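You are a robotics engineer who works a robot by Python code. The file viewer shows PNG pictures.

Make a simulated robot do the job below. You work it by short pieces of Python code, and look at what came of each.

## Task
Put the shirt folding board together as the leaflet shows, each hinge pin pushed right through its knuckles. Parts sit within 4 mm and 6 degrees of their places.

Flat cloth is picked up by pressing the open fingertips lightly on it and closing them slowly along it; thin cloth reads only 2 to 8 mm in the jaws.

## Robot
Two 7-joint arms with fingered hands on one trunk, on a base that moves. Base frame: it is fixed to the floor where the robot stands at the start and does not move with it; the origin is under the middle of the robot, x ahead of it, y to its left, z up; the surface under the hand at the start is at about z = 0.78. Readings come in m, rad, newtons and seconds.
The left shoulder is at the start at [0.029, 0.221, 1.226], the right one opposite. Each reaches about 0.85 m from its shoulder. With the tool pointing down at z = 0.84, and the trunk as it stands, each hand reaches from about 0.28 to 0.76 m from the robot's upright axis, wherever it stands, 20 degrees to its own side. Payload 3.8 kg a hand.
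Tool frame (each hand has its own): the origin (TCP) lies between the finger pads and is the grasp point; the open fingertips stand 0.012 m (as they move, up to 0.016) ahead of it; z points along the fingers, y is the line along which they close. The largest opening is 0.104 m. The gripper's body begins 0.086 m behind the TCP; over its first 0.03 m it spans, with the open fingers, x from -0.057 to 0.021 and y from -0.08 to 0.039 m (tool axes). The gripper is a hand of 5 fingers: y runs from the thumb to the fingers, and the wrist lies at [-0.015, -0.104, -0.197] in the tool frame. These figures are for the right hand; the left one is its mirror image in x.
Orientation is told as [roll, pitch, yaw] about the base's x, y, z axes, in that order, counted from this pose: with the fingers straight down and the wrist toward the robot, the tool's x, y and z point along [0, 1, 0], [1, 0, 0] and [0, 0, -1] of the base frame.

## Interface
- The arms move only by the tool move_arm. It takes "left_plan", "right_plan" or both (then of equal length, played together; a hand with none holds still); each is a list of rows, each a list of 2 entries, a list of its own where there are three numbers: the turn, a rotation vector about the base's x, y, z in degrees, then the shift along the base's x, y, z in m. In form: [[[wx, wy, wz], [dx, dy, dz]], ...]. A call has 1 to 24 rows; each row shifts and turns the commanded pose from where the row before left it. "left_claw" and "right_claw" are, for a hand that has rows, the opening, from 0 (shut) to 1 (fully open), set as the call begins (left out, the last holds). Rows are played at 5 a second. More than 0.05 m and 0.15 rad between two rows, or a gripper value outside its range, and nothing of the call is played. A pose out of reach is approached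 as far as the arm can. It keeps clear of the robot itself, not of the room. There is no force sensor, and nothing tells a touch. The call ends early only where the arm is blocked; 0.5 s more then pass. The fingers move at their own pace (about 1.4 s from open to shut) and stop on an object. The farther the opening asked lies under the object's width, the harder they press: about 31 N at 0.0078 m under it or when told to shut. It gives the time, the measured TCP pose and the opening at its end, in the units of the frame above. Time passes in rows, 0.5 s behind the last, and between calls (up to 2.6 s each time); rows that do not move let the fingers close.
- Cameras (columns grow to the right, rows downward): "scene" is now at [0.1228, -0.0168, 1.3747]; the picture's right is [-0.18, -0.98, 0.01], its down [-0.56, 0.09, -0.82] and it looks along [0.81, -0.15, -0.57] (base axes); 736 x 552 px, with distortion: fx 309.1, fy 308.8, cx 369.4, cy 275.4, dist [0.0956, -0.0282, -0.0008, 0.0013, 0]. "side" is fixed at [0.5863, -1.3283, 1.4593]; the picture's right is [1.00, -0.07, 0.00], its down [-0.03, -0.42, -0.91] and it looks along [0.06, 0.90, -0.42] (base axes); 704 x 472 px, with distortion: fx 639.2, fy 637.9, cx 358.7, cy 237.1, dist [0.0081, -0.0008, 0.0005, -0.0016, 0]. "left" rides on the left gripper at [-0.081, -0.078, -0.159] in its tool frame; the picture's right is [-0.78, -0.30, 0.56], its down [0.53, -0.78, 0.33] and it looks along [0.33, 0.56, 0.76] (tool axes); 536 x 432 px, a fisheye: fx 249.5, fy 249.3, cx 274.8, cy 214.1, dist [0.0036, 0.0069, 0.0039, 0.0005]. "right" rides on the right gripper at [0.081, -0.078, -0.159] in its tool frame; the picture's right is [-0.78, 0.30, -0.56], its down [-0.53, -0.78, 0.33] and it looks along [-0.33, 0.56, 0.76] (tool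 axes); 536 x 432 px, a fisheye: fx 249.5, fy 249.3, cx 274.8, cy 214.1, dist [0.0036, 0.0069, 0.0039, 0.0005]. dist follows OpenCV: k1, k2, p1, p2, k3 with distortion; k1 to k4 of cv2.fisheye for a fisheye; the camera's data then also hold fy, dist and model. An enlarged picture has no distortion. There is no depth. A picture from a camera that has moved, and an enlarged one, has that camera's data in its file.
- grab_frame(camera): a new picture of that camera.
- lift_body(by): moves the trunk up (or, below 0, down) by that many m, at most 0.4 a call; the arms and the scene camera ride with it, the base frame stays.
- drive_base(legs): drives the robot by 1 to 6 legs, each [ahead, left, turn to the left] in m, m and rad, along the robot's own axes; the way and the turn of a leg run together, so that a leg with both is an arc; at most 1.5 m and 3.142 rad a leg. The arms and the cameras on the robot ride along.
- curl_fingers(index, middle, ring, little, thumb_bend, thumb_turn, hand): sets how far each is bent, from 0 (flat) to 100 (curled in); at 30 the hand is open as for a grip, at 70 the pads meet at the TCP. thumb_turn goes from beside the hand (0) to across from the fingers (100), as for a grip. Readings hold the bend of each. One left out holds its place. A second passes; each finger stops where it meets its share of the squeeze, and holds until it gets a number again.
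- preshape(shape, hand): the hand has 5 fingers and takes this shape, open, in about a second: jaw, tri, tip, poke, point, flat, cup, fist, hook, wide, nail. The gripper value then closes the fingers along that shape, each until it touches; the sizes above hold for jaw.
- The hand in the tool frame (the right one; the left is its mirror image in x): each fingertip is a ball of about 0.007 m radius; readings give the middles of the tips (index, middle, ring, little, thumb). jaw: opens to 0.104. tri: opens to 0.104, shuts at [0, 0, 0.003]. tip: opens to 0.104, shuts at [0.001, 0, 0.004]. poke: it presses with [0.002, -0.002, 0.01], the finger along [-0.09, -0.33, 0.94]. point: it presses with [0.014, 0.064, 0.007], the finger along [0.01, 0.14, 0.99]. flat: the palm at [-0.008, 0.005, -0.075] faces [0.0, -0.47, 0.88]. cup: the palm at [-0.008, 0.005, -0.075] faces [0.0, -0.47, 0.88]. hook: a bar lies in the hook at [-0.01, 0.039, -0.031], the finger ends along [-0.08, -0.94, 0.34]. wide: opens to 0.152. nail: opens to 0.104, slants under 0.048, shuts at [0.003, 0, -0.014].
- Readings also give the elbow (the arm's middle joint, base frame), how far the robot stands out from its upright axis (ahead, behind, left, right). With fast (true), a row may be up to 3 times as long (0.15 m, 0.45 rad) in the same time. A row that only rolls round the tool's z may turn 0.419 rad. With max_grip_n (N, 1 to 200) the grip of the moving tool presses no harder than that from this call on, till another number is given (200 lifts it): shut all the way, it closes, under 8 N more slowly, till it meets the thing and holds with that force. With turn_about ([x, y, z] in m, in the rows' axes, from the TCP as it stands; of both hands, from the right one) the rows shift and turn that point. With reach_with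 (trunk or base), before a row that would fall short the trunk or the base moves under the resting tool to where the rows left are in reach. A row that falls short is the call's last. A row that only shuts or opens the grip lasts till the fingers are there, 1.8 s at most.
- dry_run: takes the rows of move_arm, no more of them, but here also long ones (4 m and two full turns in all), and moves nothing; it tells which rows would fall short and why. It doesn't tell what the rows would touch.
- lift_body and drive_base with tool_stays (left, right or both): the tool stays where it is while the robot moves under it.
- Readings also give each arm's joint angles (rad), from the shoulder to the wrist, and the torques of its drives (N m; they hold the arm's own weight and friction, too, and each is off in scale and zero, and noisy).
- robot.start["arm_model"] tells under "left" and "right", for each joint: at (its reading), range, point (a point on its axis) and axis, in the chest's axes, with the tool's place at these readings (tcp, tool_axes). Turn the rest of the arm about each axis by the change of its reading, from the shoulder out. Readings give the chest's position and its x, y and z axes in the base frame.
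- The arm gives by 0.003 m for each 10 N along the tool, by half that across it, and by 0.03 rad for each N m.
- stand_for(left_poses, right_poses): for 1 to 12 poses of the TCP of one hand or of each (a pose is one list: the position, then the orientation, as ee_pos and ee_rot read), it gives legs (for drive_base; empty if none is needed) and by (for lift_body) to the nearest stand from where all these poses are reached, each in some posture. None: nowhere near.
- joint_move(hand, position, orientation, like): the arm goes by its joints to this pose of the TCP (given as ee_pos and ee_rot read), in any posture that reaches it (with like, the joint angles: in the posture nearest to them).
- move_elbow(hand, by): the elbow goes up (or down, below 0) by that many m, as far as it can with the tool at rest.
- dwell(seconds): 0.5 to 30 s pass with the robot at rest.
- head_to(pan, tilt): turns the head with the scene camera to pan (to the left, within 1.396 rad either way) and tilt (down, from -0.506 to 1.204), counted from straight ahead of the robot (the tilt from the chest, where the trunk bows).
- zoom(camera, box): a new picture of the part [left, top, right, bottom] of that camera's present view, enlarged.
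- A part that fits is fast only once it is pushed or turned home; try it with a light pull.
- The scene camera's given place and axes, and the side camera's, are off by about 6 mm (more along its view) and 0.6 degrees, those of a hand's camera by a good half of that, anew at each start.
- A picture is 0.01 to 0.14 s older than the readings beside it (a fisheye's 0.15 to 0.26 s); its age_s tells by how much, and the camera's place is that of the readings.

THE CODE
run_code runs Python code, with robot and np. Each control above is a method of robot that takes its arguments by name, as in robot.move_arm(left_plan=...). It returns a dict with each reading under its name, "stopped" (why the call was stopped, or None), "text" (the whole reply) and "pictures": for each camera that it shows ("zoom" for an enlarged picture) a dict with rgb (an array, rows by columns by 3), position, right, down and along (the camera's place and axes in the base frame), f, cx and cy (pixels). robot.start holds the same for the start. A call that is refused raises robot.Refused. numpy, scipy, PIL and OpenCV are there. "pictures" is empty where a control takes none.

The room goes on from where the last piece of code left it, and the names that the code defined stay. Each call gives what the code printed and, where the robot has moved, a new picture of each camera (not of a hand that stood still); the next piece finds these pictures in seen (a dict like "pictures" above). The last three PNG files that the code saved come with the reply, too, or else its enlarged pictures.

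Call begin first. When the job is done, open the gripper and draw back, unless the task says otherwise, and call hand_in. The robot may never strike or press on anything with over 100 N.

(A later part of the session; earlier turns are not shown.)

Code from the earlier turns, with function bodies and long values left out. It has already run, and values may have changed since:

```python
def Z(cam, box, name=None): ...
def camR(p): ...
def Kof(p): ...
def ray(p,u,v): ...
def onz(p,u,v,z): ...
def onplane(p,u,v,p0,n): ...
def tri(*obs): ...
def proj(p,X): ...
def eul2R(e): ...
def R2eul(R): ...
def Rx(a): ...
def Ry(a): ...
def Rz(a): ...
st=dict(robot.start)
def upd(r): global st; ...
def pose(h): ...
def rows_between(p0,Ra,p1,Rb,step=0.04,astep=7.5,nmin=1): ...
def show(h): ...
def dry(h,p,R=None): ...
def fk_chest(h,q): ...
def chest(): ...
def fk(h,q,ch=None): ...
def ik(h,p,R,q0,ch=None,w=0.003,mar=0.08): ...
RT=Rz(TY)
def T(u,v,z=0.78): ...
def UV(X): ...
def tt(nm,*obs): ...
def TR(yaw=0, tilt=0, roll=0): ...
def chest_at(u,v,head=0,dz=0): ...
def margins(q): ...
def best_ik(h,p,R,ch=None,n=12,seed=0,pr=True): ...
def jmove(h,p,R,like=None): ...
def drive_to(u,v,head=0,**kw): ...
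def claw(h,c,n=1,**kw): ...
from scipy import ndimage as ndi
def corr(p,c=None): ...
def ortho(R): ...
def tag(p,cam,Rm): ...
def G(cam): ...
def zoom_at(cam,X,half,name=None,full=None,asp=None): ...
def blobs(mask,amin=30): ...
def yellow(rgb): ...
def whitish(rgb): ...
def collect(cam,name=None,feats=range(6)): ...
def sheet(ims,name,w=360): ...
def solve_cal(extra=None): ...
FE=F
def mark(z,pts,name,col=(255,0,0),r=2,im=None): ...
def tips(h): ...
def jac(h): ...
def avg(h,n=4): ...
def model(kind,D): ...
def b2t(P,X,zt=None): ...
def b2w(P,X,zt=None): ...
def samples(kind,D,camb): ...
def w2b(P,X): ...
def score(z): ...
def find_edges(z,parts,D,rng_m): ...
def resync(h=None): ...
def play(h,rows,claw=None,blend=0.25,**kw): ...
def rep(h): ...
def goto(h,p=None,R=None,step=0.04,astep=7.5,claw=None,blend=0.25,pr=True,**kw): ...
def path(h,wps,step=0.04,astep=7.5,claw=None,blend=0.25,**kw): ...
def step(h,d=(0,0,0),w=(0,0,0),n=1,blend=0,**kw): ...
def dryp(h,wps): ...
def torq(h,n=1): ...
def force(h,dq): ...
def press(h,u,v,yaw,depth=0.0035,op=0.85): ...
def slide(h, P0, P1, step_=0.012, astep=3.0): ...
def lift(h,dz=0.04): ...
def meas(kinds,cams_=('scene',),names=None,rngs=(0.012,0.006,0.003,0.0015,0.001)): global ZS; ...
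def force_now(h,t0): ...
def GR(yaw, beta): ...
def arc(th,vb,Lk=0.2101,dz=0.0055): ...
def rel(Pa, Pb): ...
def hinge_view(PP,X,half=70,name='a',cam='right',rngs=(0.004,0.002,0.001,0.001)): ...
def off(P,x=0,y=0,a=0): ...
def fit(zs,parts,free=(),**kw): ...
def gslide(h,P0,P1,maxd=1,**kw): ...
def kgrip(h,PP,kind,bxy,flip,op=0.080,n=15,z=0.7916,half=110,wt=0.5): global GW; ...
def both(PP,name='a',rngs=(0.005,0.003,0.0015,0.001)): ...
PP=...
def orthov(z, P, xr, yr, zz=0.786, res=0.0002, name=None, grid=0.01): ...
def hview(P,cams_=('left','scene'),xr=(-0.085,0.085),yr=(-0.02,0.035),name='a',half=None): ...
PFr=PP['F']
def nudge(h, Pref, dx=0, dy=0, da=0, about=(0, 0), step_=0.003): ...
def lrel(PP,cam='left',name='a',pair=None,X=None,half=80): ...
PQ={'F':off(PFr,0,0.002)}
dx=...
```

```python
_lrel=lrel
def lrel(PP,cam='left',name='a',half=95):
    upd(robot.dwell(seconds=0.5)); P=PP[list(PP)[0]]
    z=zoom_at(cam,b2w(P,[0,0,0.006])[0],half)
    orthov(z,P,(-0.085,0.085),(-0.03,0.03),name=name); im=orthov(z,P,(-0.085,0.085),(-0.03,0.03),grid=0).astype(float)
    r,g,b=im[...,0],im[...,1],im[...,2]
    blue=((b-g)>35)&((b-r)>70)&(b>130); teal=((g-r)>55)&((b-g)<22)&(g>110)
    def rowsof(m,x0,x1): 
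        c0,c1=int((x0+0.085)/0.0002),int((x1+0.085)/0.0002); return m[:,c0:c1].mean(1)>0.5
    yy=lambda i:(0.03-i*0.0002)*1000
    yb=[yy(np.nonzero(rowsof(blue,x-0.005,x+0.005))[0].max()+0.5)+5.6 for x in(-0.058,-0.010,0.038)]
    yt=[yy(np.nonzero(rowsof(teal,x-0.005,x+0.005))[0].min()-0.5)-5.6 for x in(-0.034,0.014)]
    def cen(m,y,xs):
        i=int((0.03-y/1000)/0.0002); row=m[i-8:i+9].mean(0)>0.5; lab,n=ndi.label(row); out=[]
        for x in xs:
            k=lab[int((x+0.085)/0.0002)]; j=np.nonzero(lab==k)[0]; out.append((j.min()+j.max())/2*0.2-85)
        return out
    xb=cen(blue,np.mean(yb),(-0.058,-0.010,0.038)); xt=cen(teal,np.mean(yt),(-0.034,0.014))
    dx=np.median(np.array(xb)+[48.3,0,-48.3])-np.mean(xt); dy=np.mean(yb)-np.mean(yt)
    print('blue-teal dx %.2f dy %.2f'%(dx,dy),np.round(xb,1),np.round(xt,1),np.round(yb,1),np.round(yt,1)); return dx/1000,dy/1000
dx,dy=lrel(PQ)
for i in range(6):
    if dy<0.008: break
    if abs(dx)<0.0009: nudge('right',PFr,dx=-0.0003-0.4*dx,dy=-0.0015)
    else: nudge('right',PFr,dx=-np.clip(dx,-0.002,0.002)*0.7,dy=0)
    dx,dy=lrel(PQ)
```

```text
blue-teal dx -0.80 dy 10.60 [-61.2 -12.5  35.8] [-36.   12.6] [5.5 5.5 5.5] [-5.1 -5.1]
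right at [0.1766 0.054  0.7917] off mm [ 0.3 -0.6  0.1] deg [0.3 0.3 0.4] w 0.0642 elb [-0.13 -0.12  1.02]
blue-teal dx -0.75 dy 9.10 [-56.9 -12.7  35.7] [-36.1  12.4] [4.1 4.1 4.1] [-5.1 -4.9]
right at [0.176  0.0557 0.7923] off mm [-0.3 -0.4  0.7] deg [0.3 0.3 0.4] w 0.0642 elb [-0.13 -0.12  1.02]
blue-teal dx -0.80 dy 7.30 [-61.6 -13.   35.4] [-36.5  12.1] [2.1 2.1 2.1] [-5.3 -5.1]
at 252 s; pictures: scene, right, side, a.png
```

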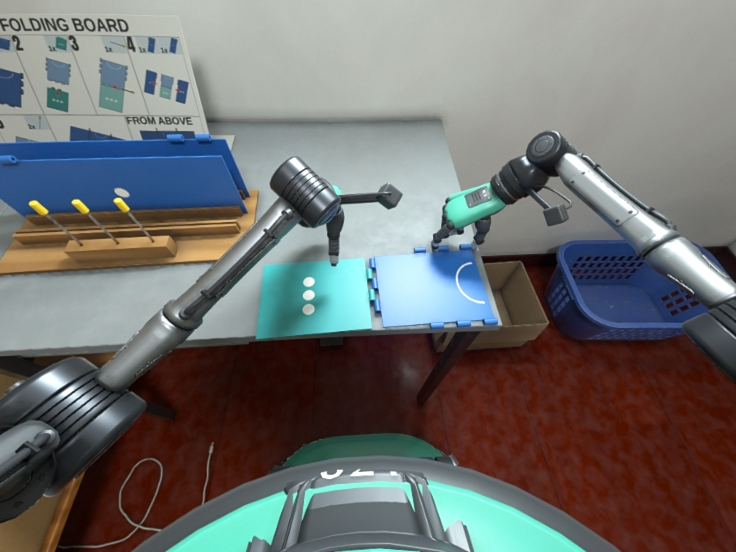

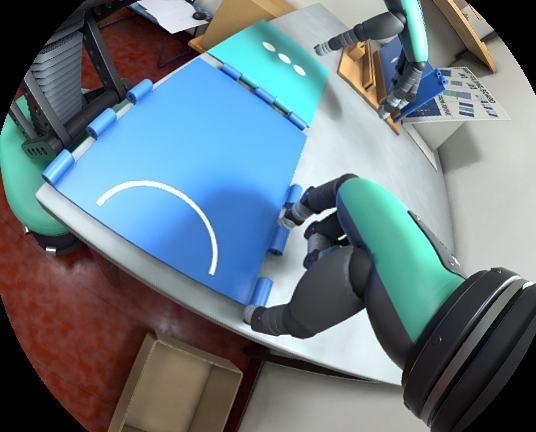

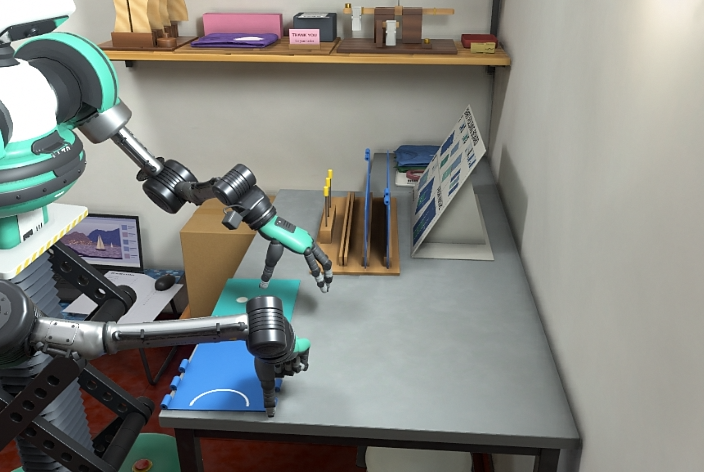

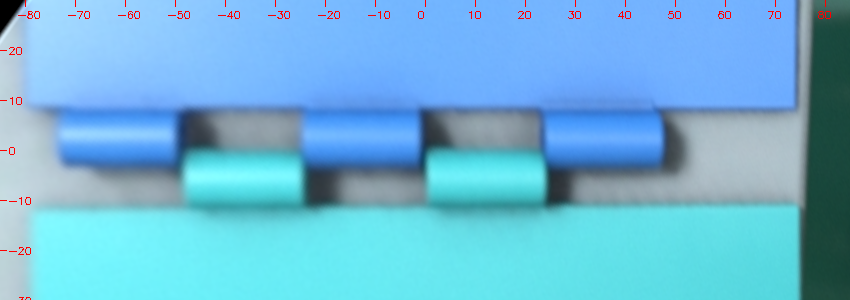

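```python
for i in range(6):
    if dy<0.0004: break
    nudge('right',PFr,dx=0.0001,dy=-min(0.003,dy*0.85)); dx,dy=lrel(PQ)
hview(off(PFr,0,-0.003),('left','scene','right'),yr=(-0.02,0.02),name='b')
```

```text
right at [0.1764 0.0586 0.7915] off mm [ 0.3 -0.5 -0.1] deg [0.3 0.3 0.4] w 0.0642 elb [-0.13 -0.12  1.02]
blue-teal dx -0.40 dy 4.20 [-61.9 -13.3  35.2] [-37.2  11.4] [-0.9 -0.9 -0.9] [-5.3 -4.9]
right at [0.1747 0.0616 0.7914] off mm [-1.2 -0.5 -0.2] deg [0.3 0.2 0.1] w 0.0643 elb [-0.13 -0.12  1.02]
blue-teal dx -0.05 dy 1.37 [-62.3 -13.3  35.2] [-37.5  11. ] [-3.7 -3.9 -3.9] [-5.3 -5.1]
right at [0.1748 0.0623 0.7901] off mm [-0.9 -0.9 -1.5] deg [0.3 0.2 0.1] w 0.0643 elb [-0.13 -0.11  1.02]
blue-teal dx -0.10 dy 0.37 [-62.4 -13.4  35.2] [-37.6  11. ] [-4.9 -5.1 -5.1] [-5.3 -5.5]
left camera in board frame [-0.001  0.013  0.227]
scene camera in board frame [ 0.3   -0.035  0.521]
right camera in board frame [-0.001  0.251  0.165]
at 255 s; pictures: scene, right, side, a.png, b.png
```

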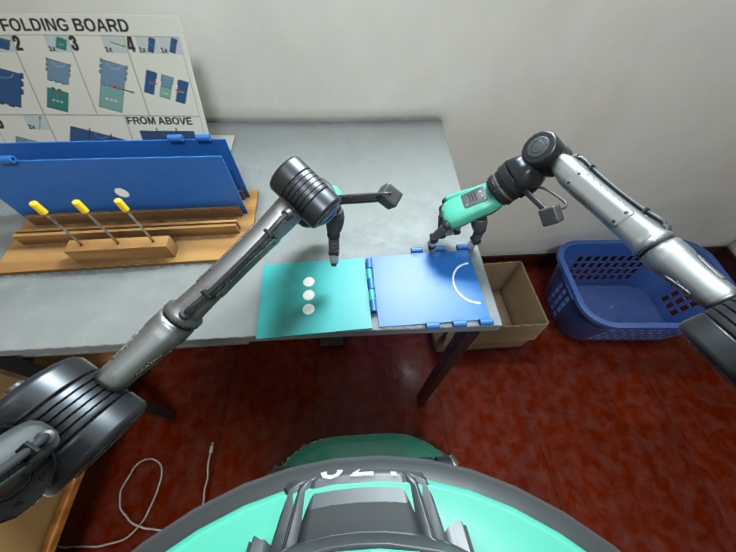

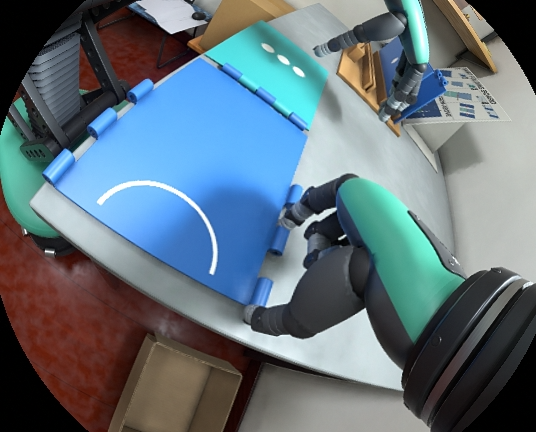

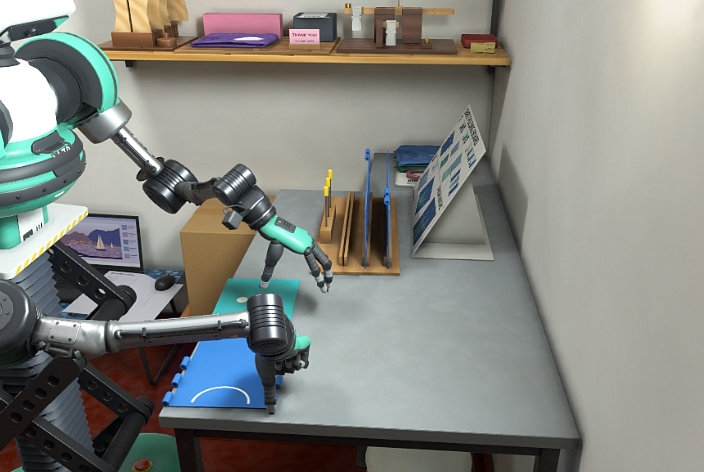

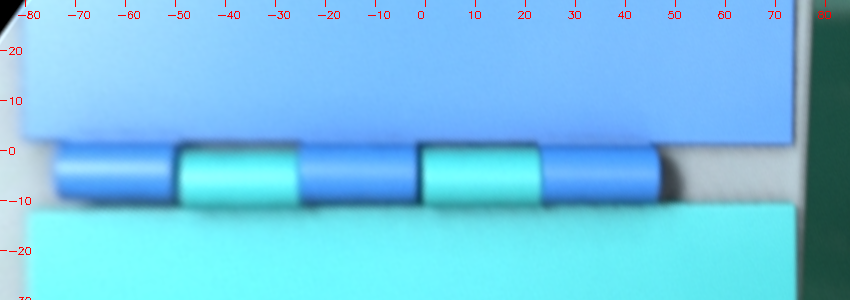

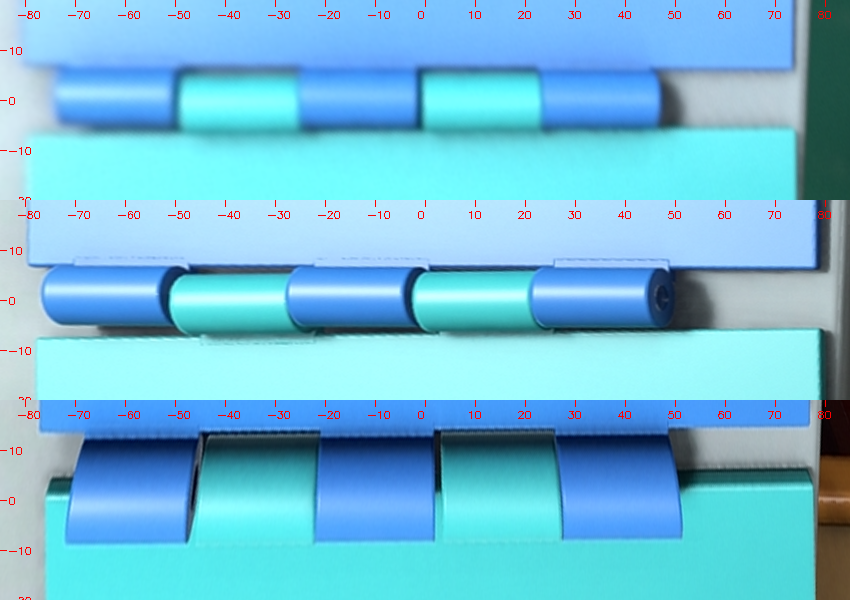

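```python
nudge('right',PFr,dx=0.0,dy=-0.0013,da=0.2); upd(robot.dwell(seconds=0.5))
hview(off(PFr,0,-0.003),('left','scene','right'),yr=(-0.02,0.02),name='b')
z=zoom_at('scene',b2w(PFr,[0,-0.003,0.006])[0],45,'a',asp=1.1)
```

```text
right at [0.1761 0.0635 0.7918] off mm [-0.2 -1.4  0.2] deg [0.3 0.2 0. ] w 0.0643 elb [-0.13 -0.11  1.02]
left camera in board frame [-0.001  0.013  0.227]
scene camera in board frame [ 0.3   -0.035  0.521]
right camera in board frame [-0.001  0.249  0.167]
at 256 s; pictures: scene, side, b.png, a.png
```

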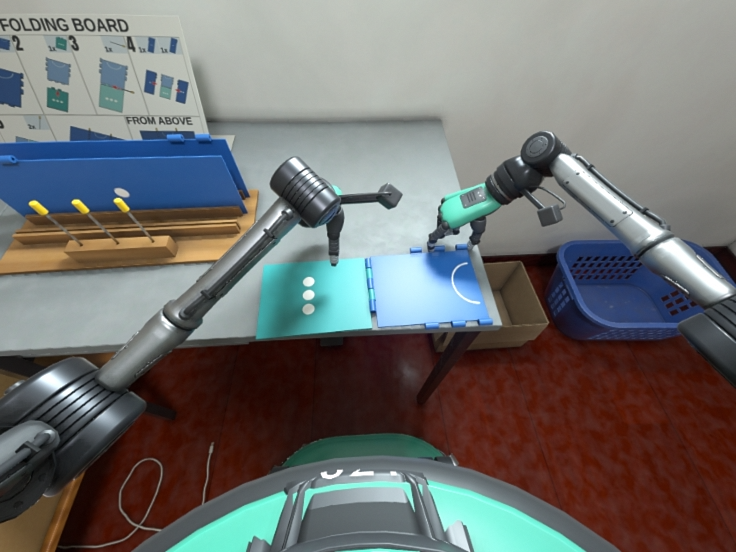

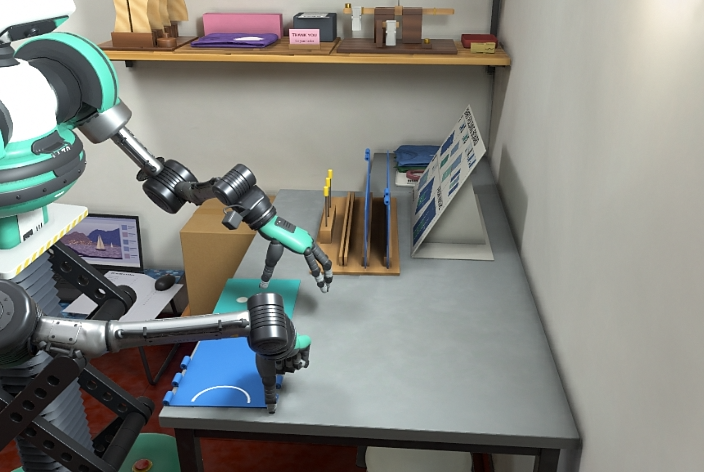

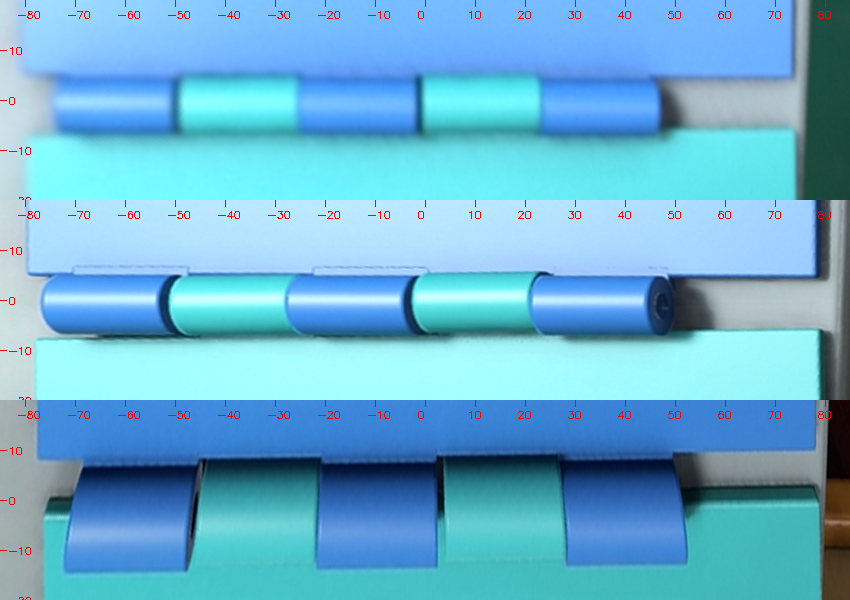

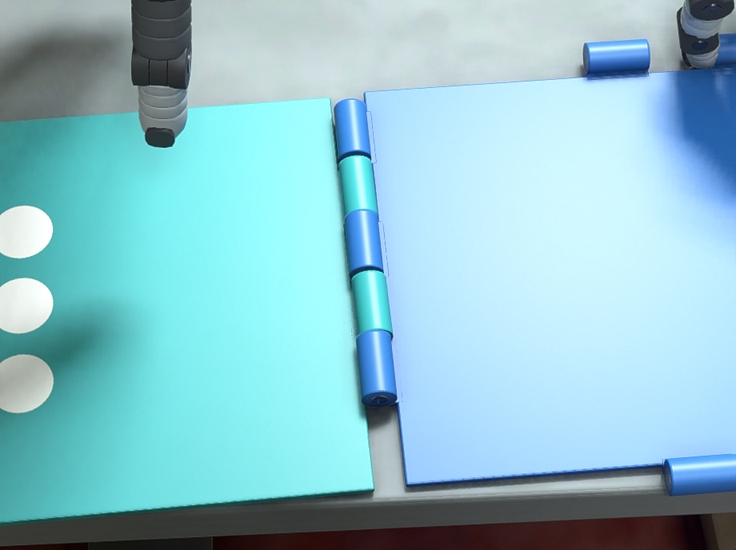

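```python
nudge('right',off(PFr,0,-0.003),da=0.6,about=(-0.058,0)); upd(robot.dwell(seconds=0.5))
hview(off(PFr,0,-0.003),('scene',),yr=(-0.02,0.02),name='a')
claw('right',0.078/0.104); upd(robot.dwell(seconds=0.5))
hview(off(PFr,0,-0.003),('scene','left'),yr=(-0.02,0.02),name='b')
```

```text
right at [0.176  0.0647 0.7911] off mm [-2.1 -0.5 -0.5] deg [0.3 0.1 0. ] w 0.0643 elb [-0.13 -0.11  1.02]
scene camera in board frame [ 0.3   -0.035  0.521]
right width 0.0781 bend [40.0, 93.0, 97.0, 98.0, 40.0, 99.0] t 258.7
scene camera in board frame [ 0.3   -0.035  0.521]
left camera in board frame [-0.001  0.013  0.227]
at 259 s; pictures: scene, right, side, a.png, b.png
```

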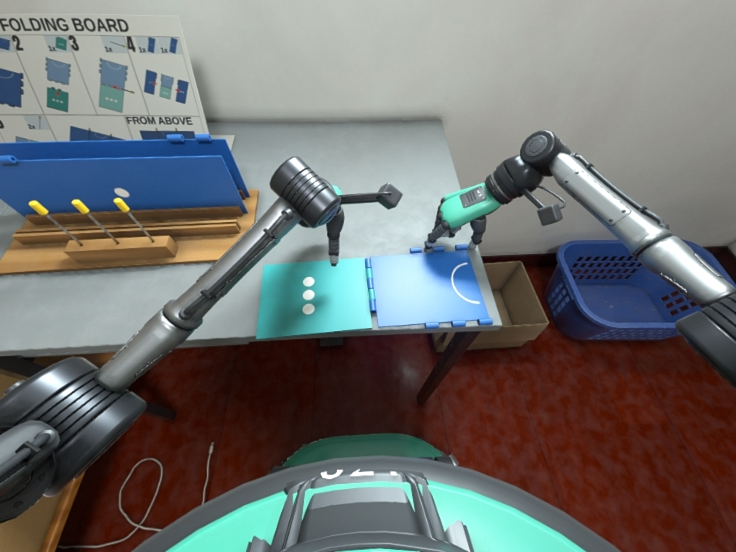

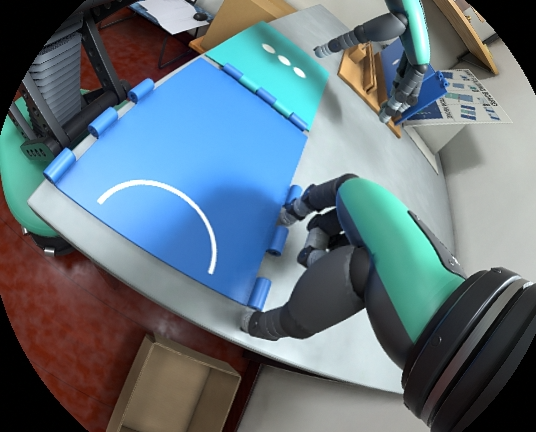

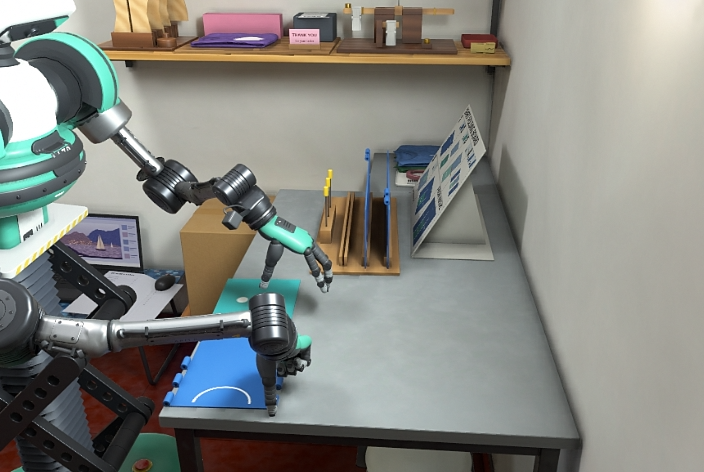

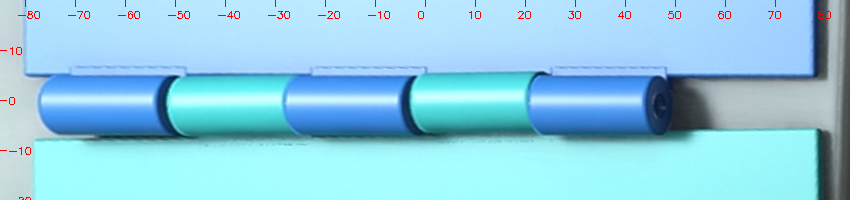

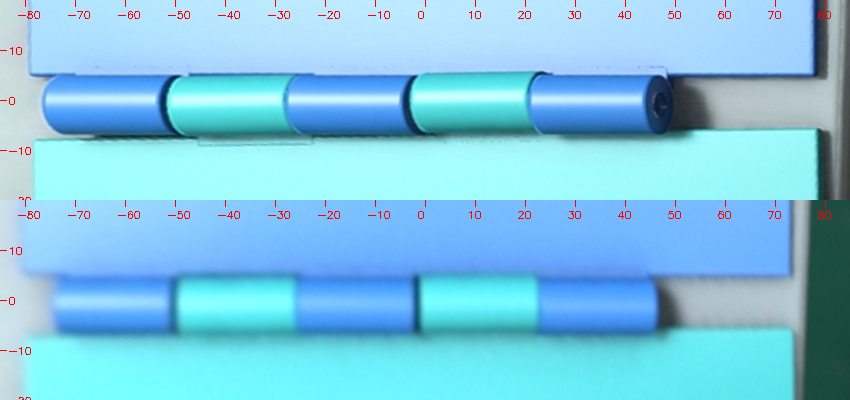

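```python
lift('right',0.06); goto('right',T(0.12,0.08,0.95),TR(45))
goto('left',T(0.10,0.40,0.99),TR(0)); goto('left',T(0.03,0.62,1.02),TR(0))
PP=both({'C':(0.0865,0.235,-88.2),'F':(0.0865,0.235,-87.6)})
def AX(roll=0,yaw=0,pitch=0):
    # tool z along table +u; roll 0: thumb up; roll>0 turns the thumb toward the right (-v)
    R=np.array([[0,-1,0],[0,0,-1],[1,0,0.]]).T
    return RT@Rz(yaw)@Ry(pitch)@Rx(roll)@R
print((RT.T@AX(30)).round(2))
for bu,bv in [(-0.50,0.50),(-0.56,0.45)]:
    ch=chest_at(bu,bv,0,-0.05)
    for roll in (-45,0,45):
        print(bu,bv,roll); best_ik('right',T(-0.10,0.235,0.786),AX(roll),ch,n=8)
```

```text
right at [0.1201 0.081  0.9508] off mm [0.1 0.8 0.6] deg [ 0.  -0.3 -0. ] w 0.0781 elb [-0.2  -0.2   1.06]
left at [0.1008 0.3987 0.9913] off mm [ 0.6 -1.   1. ] deg [-0.  -0.   0.1] w 0.1039 elb [-0.15  0.62  0.98]
left at [0.0308 0.6196 1.0189] off mm [ 0.6 -0.3 -0.8] deg [-0.2 -0.2 -0. ] w 0.1039 elb [-0.31  0.69  0.99]
{'C': [0.0878, 0.2367, -88.2483], 'F': [0.0867, 0.2357, -87.3307]} {} n [[240, 139]] med 0.17
  rel F [1.17 0.92 0.92]
[[ 0.   -0.    1.  ]
 [-0.87  0.5  -0.  ]
 [-0.5  -0.87  0.  ]]
-0.5 0.5 -45
   [-0.43  0.44 -0.38  2.05  2.17  1.01  0.57] m 0.46 elb [-0.58  0.16  0.93]
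   [-0.18  0.78 -0.72  2.05  2.33  1.28  0.81] m 0.46 elb [-0.51  0.09  0.96]
   [ 0.08  0.92 -1.03  2.05 -0.7  -1.42 -2.18] m 0.46 elb [-0.46  0.06  0.98]
   [-0.43  0.43 -0.37  2.05 -0.97 -1.   -2.58] m 0.43 elb [-0.58  0.17  0.93]
-0.5 0.5 0
   [-0.02  1.2  -0.88  2.19 -0.45 -0.88 -1.52] m 0.32 elb [-0.46  0.01  1.05]
   [ 0.12  1.23 -1.04  2.19 -0.46 -0.9  -1.46] m 0.32 elb [-0.45  0.01  1.06]
   [ 0.67  1.28 -1.62  2.19 -0.46 -0.97 -1.28] m 0.32 elb [-0.41  0.01  1.08]
   [-0.52 -0.32  0.23  2.19  0.33 -0.71  2.55] m 0.08 elb [-0.6   0.36  0.93]
-0.5 0.5 45
   [-0.63  0.59  0.06  2.07 -1.8   0.32 -0.03] m 0.44 elb [-0.61  0.11  0.97]
   [-0.63  0.69  0.02  2.07 -1.81  0.23  0.05] m 0.44 elb [-0.6   0.09  0.99]
   [-0.61  0.97 -0.14  2.07 -0.44 -0.04 -1.14] m 0.44 elb [-0.56  0.04  1.03]
   [-0.61  0.97 -0.14  2.07 -0.6  -0.04 -0.98] m 0.44 elb [-0.55  0.04  1.03]
-0.56 0.45 -45
   [-0.24  0.19 -0.39  1.88  2.13  0.97  0.41] m 0.59 elb [-0.59  0.18  0.89]
   [-0.06  0.48 -0.67  1.88  2.29  1.21  0.61] m 0.57 elb [-0.54  0.11  0.91]
   [-0.14  0.38 -0.56  1.88 -0.91 -1.13 -2.61] m 0.4 elb [-0.56  0.13  0.9 ]
   [-0.18  0.32 -0.5   1.88 -0.94 -1.08 -2.65] m 0.35 elb [-0.58  0.15  0.9 ]
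-0.56 0.45 0
   [-0.13  0.72 -0.54  2.06 -0.29 -0.86 -2.1 ] m 0.45 elb [-0.55  0.05  0.95]
   [ 0.32  1.   -1.08  2.06 -0.3  -0.96 -1.66] m 0.45 elb [-0.47 -0.    1.01]
   [ 0.31  0.99 -1.07  2.06 -0.3  -0.96 -1.67] m 0.45 elb [-0.48 -0.    1.  ]
   [ 0.88  1.05 -1.71  2.06 -0.27 -1.04 -1.36] m 0.45 elb [-0.41 -0.01  1.06]
-0.56 0.45 45
   [-0.36  0.27  0.02  1.98 -2.17  0.56  0.08] m 0.53 elb [-0.62  0.15  0.91]
   [-0.36  0.42 -0.06  1.98 -2.2   0.45  0.24] m 0.53 elb [-0.62  0.11  0.92]
   [-0.14  0.98 -0.55  1.98 -0.32 -0.21 -1.18] m 0.53 elb [-0.54 -0.    1.  ]
   [-0.11  1.   -0.59  1.98 -0.41 -0.22 -1.06] m 0.53 elb [-0.54 -0.01  1.  ]
at 266 s; pictures: scene, right, left, side, a.png
```

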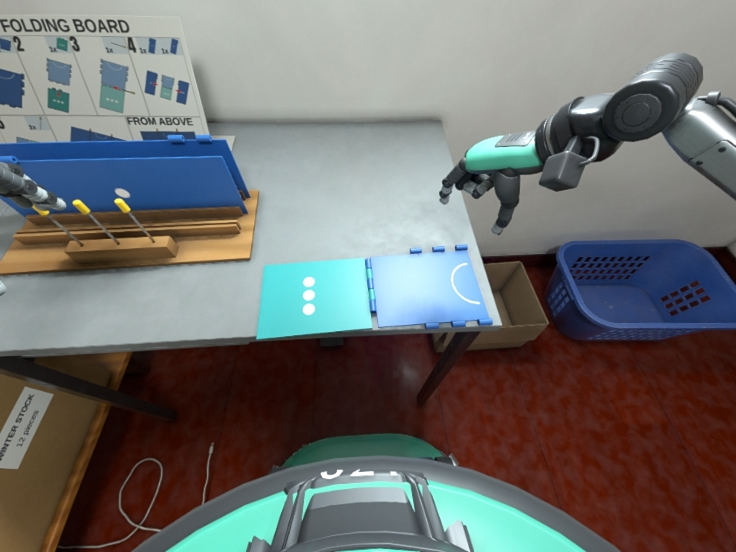

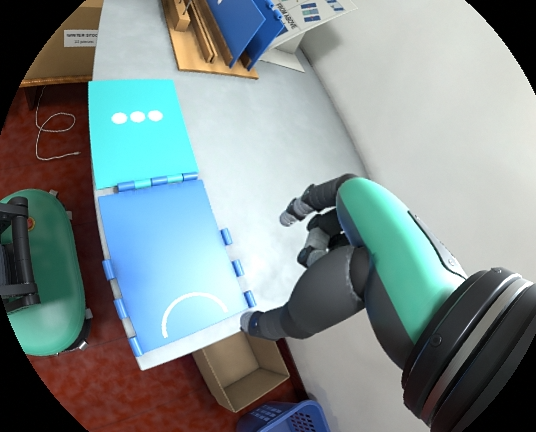

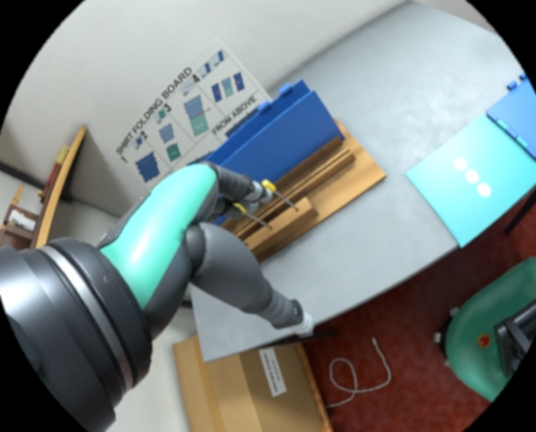

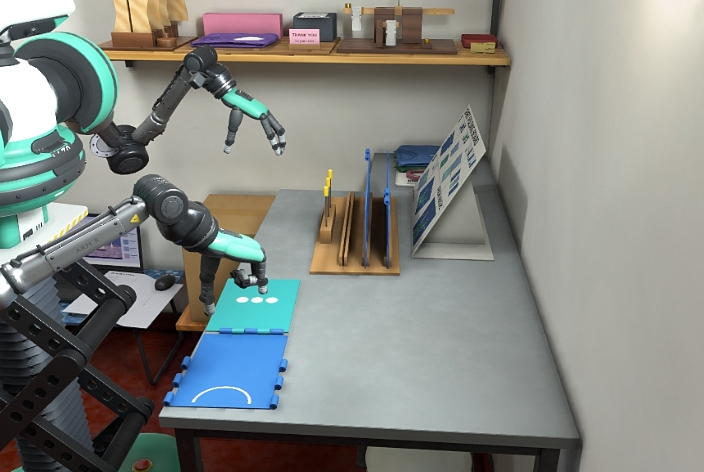

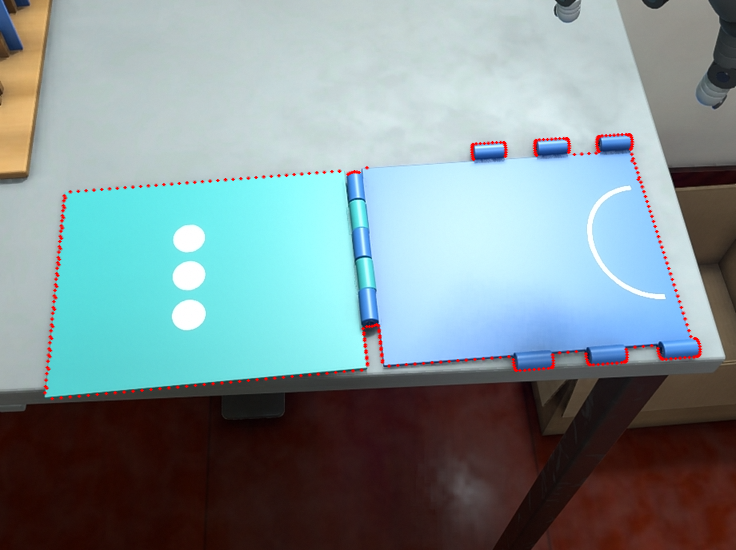

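```python
goto('right',T(0.12,0.10,1.02),TR(45))
drive_to(-0.325,0.47); resync(); upd(robot.lift_body(by=0.03)); resync()
upd(robot.preshape(shape='tri',hand='right')); claw('right',0.03/0.104); upd(robot.dwell(seconds=0.5)); print(st['right_fingertips'])
upd(robot.head_to(pan=0.2,tilt=0.7))
PIN=FE[0]
dryp('right',[(PIN+[0,0,0.06],TR(45)),(PIN,TR(45)),(PIN+[0,0,0.08],TR(45))])
goto('right',PIN+[0,0,0.10],TR(45)); goto('right',PIN+[0,0,0.04],TR(45)); upd(robot.dwell(seconds=0.5))
za=zoom_at('right',PIN+[0,0,-0.01],50,'a'); zb=zoom_at('scene',PIN+[0,0,-0.02],50,'b'); zc=zoom_at('side',PIN+[0,0,-0.02],58,'c')
for z in(za,zb,zc): print(proj(z,PIN),[np.round(b,1) for b in blobs(yellow(z['rgb']))])
```

```text
right at [0.1215 0.1002 1.0194] off mm [ 1.1  0.2 -0.4] deg [0.  0.2 0.1] w 0.0781 elb [-0.16 -0.18  1.07]
base at [-0.3238  0.4726] head 0.415069765733886
right width 0.0296 bend [59.0, 59.0, 95.0, 96.0, 59.0, 100.0] t 273.4
[[0.0076, 0.0219, 0.0035], [-0.009, 0.0219, 0.0027], [-0.0244, -0.0067, -0.0548], [-0.0364, -0.0074, -0.0616], [-0.0002, -0.0227, 0.0033]]
every row is in reach
right at [0.1919 0.6414 1.0163] off mm [0.2 0.2 0.6] deg [ 0.1  0.  -0.1] w 0.0312 elb [-0.03  0.29  1.1 ]
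right at [0.192  0.6429 0.9565] off mm [0.3 1.4 0.7] deg [ 0.2  0.  -0.1] w 0.0312 elb [-0.04  0.28  1.08]
[[309.9128 236.7263]] [array([ 309.9,  244.5, 5729. ]), array([355.1, 279.6,  75. ])]
[[360.0516 227.4817]] [array([ 144.3,  202.5, 3077. ]), array([ 360.6,  229.3, 3047. ])]
[[351.1574 188.9071]] [array([366.1,  62.8,  33. ]), array([ 359.2,  155.5, 3618. ])]
at 279 s; pictures: scene, right, left, side, a.png, b.png, c.png
```

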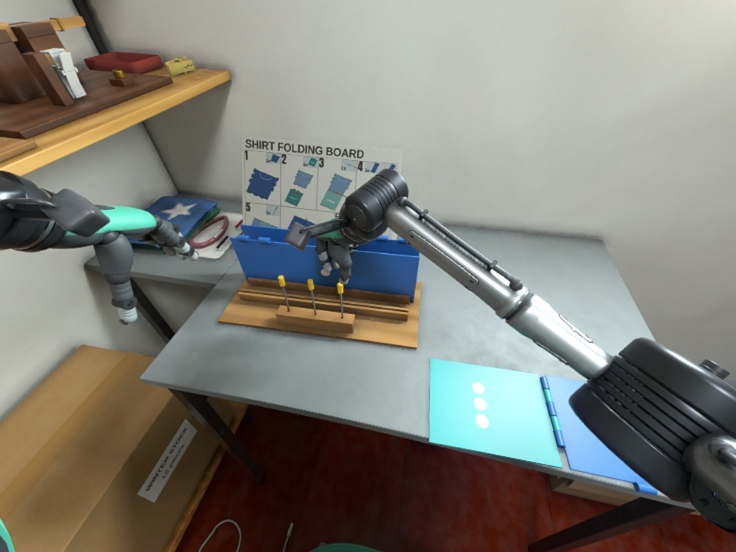

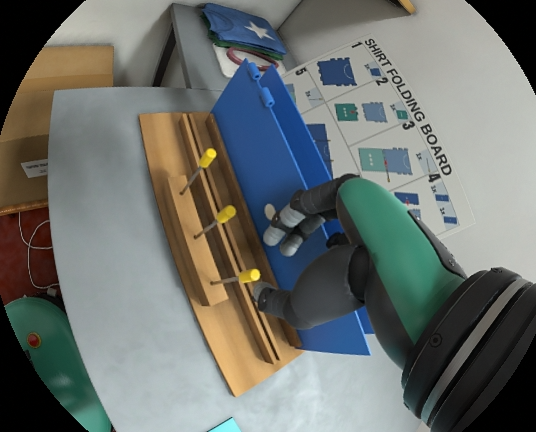

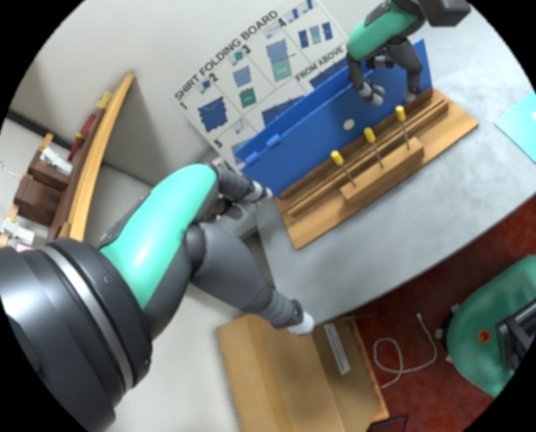

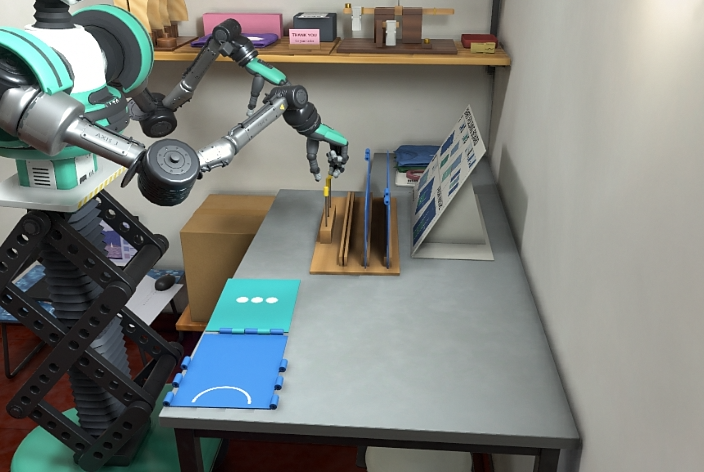

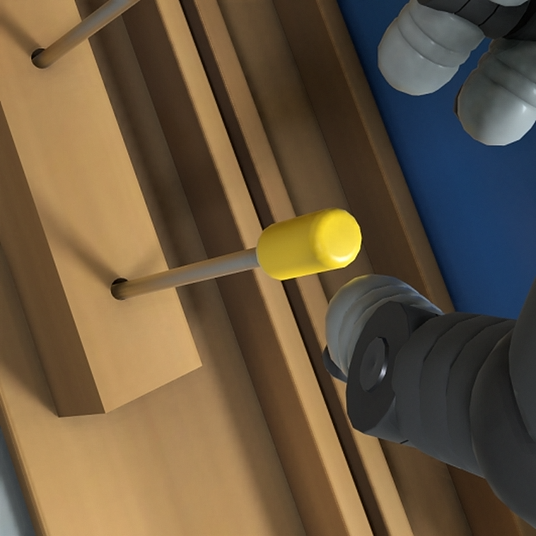

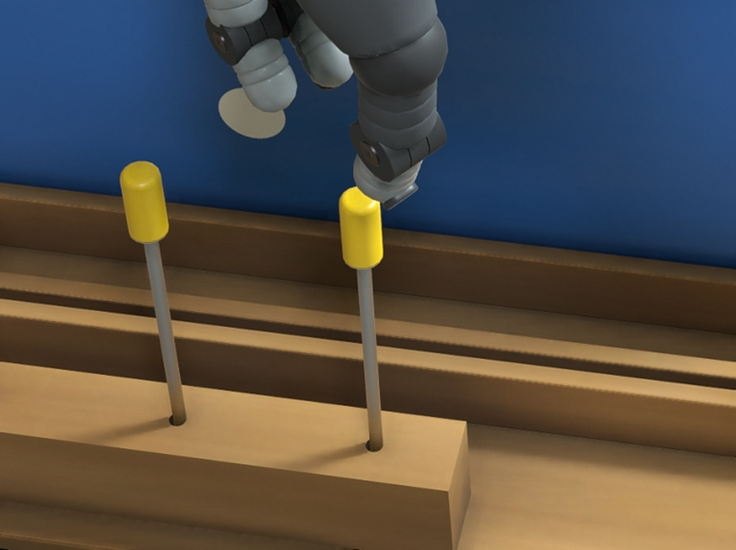

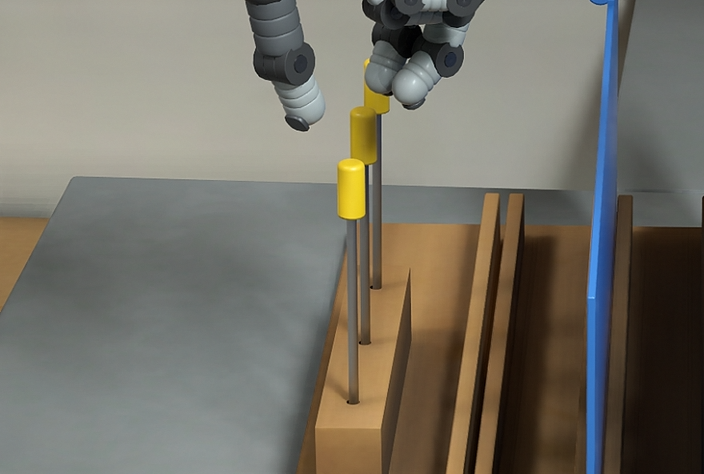

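```python
d=np.linalg.norm(PIN-zc['position']); print('mm/px',d/zc['f']*1000)
hc=tt('head',(za,309.9,244.5),(zb,360.6,229.3),(zc,351.3,189))
hb=tt('head bottom',(zb,364,264),(zc,351.5,216)); hh=tt('hole',(za,119,291),(zb,375,446),(zc,353,402))
print('pin dir',(hc-hh)/np.linalg.norm(hc-hh)@RT)
R=TR(45); tg=hc+np.array([0,0,0.003+0.0035])+R[:,0]*0.0004
goto('right',tg+[0,0,0.015],R,step=0.01); goto('right',tg,R,step=0.005); upd(robot.dwell(seconds=0.5))
zoom_at('right',hc,50,'a')
claw('right',0.0,max_grip_n=14); claw('right',0.0); upd(robot.dwell(seconds=0.5)); print(st['right_fingertips'])
za=zoom_at('right',hc,50,'b'); zb=zoom_at('scene',PIN+[0,0,-0.02],50,'c')
```

```text
mm/px 0.3902168876474397
head [0.1913 0.6403 0.9156] [0.0006, 0.0005, 0.0005]
head bottom [0.1909 0.6409 0.9035] [0.001, 0.001]
hole [0.1901 0.6428 0.8238] [0.0007, 0.0004, 0.0005]
pin dir [ 0.013  -0.0267  0.9996]
right at [0.1899 0.6413 0.9373] off mm [-0.9  0.5  0.2] deg [ 0.2  0.1 -0.1] w 0.0312 elb [-0.05  0.28  1.07]
right at [0.1918 0.6407 0.9232] off mm [0.6 0.  0.8] deg [ 0.2 -0.  -0.1] w 0.0312 elb [-0.05  0.28  1.07]
right width 0.0047 bend [70.0, 70.0, 96.0, 97.0, 67.0, 100.0] t 283.5
right width 0.0041 bend [70.0, 70.0, 100.0, 100.0, 68.0, 100.0] t 284.2
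[[0.0099, 0.0056, 0.0033], [-0.009, 0.0066, 0.0028], [-0.0254, -0.0055, -0.0648], [-0.037, -0.0061, -0.0696], [0.0014, -0.008, 0.0023]]
at 285 s; pictures: scene, right, side, a.png, b.png, c.png
```

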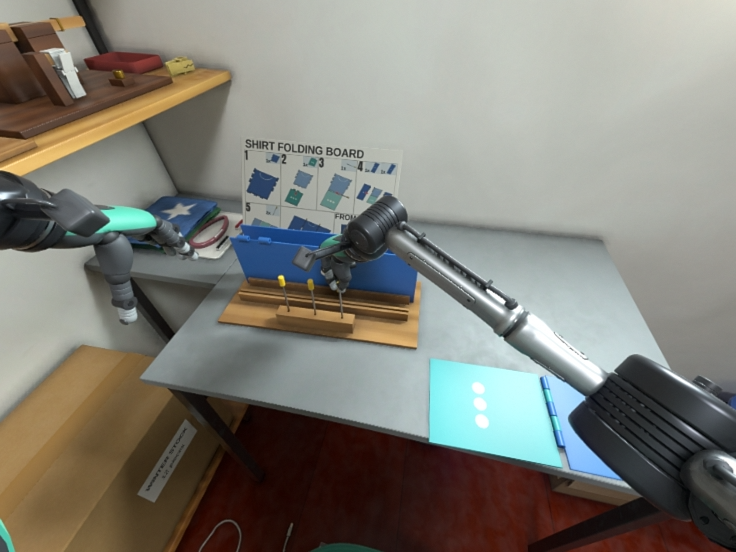

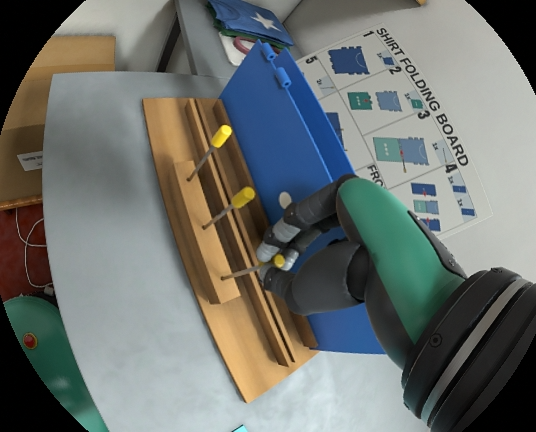

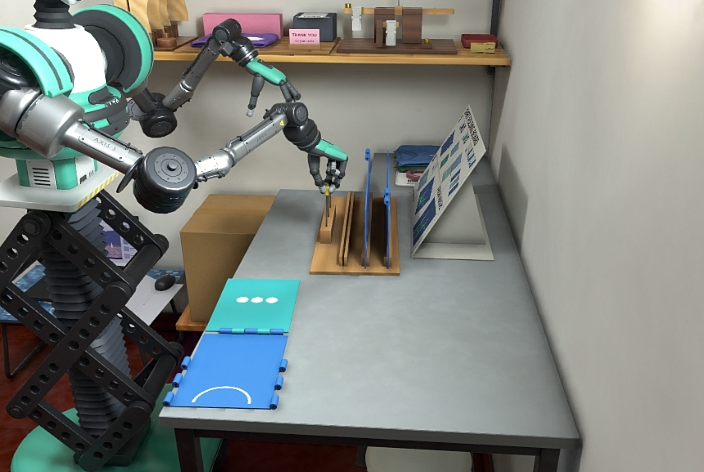

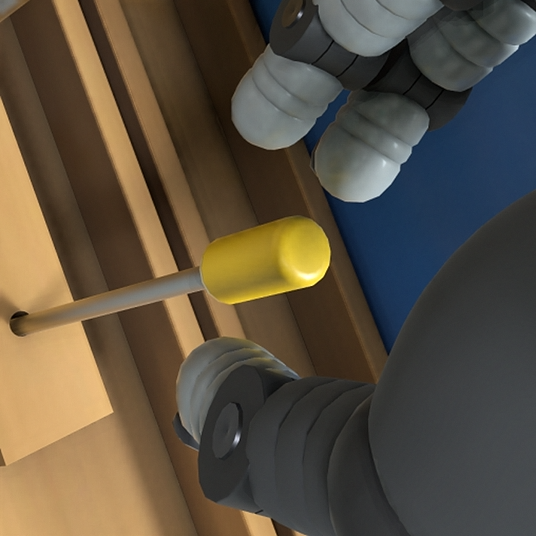

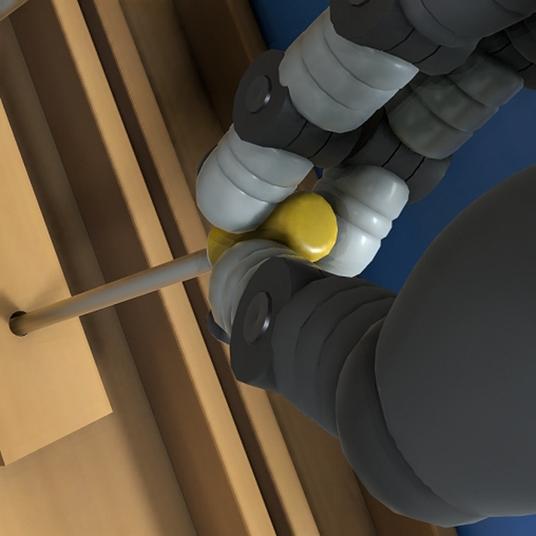

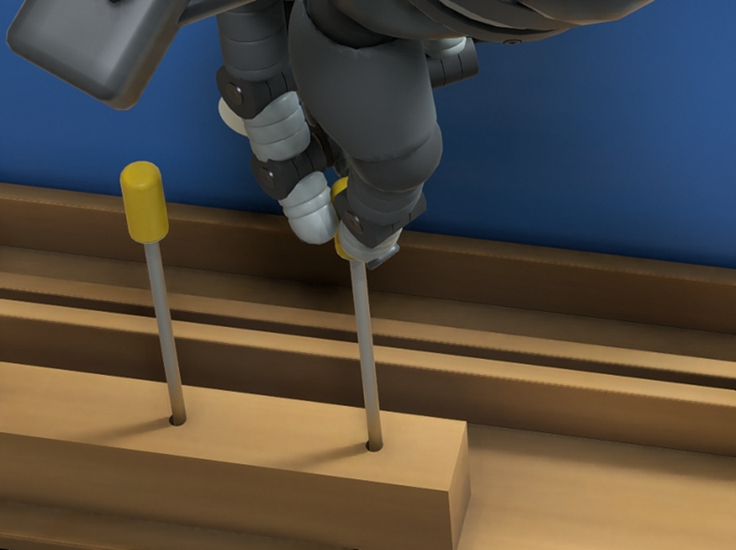

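```python
t0=torq('right')
step('right',(0,0,0.015),n=4); print(force_now('right',t0),st['right_gripper_width'])
step('right',(0,0,0.045),n=6); print(force_now('right',t0),st['right_gripper_width'])
step('right',(0,0,0.02),n=2); upd(robot.dwell(seconds=0.5))
pp,RR=pose('right'); tipg=pp+RR[:,2]*0.135
za=zoom_at('right',pp+RR[:,2]*0.06,45,'a'); zb=zoom_at('scene',pp+RR[:,2]*0.07,50,'b'); zc=zoom_at('side',pp+RR[:,2]*0.07,58,'c')
```

```text
[-0.4  1.1 -0.3] 0.0039
[-1.7  0.1 -0. ] 0.0034
at 289 s; pictures: scene, right, side, a.png, b.png, c.png
```

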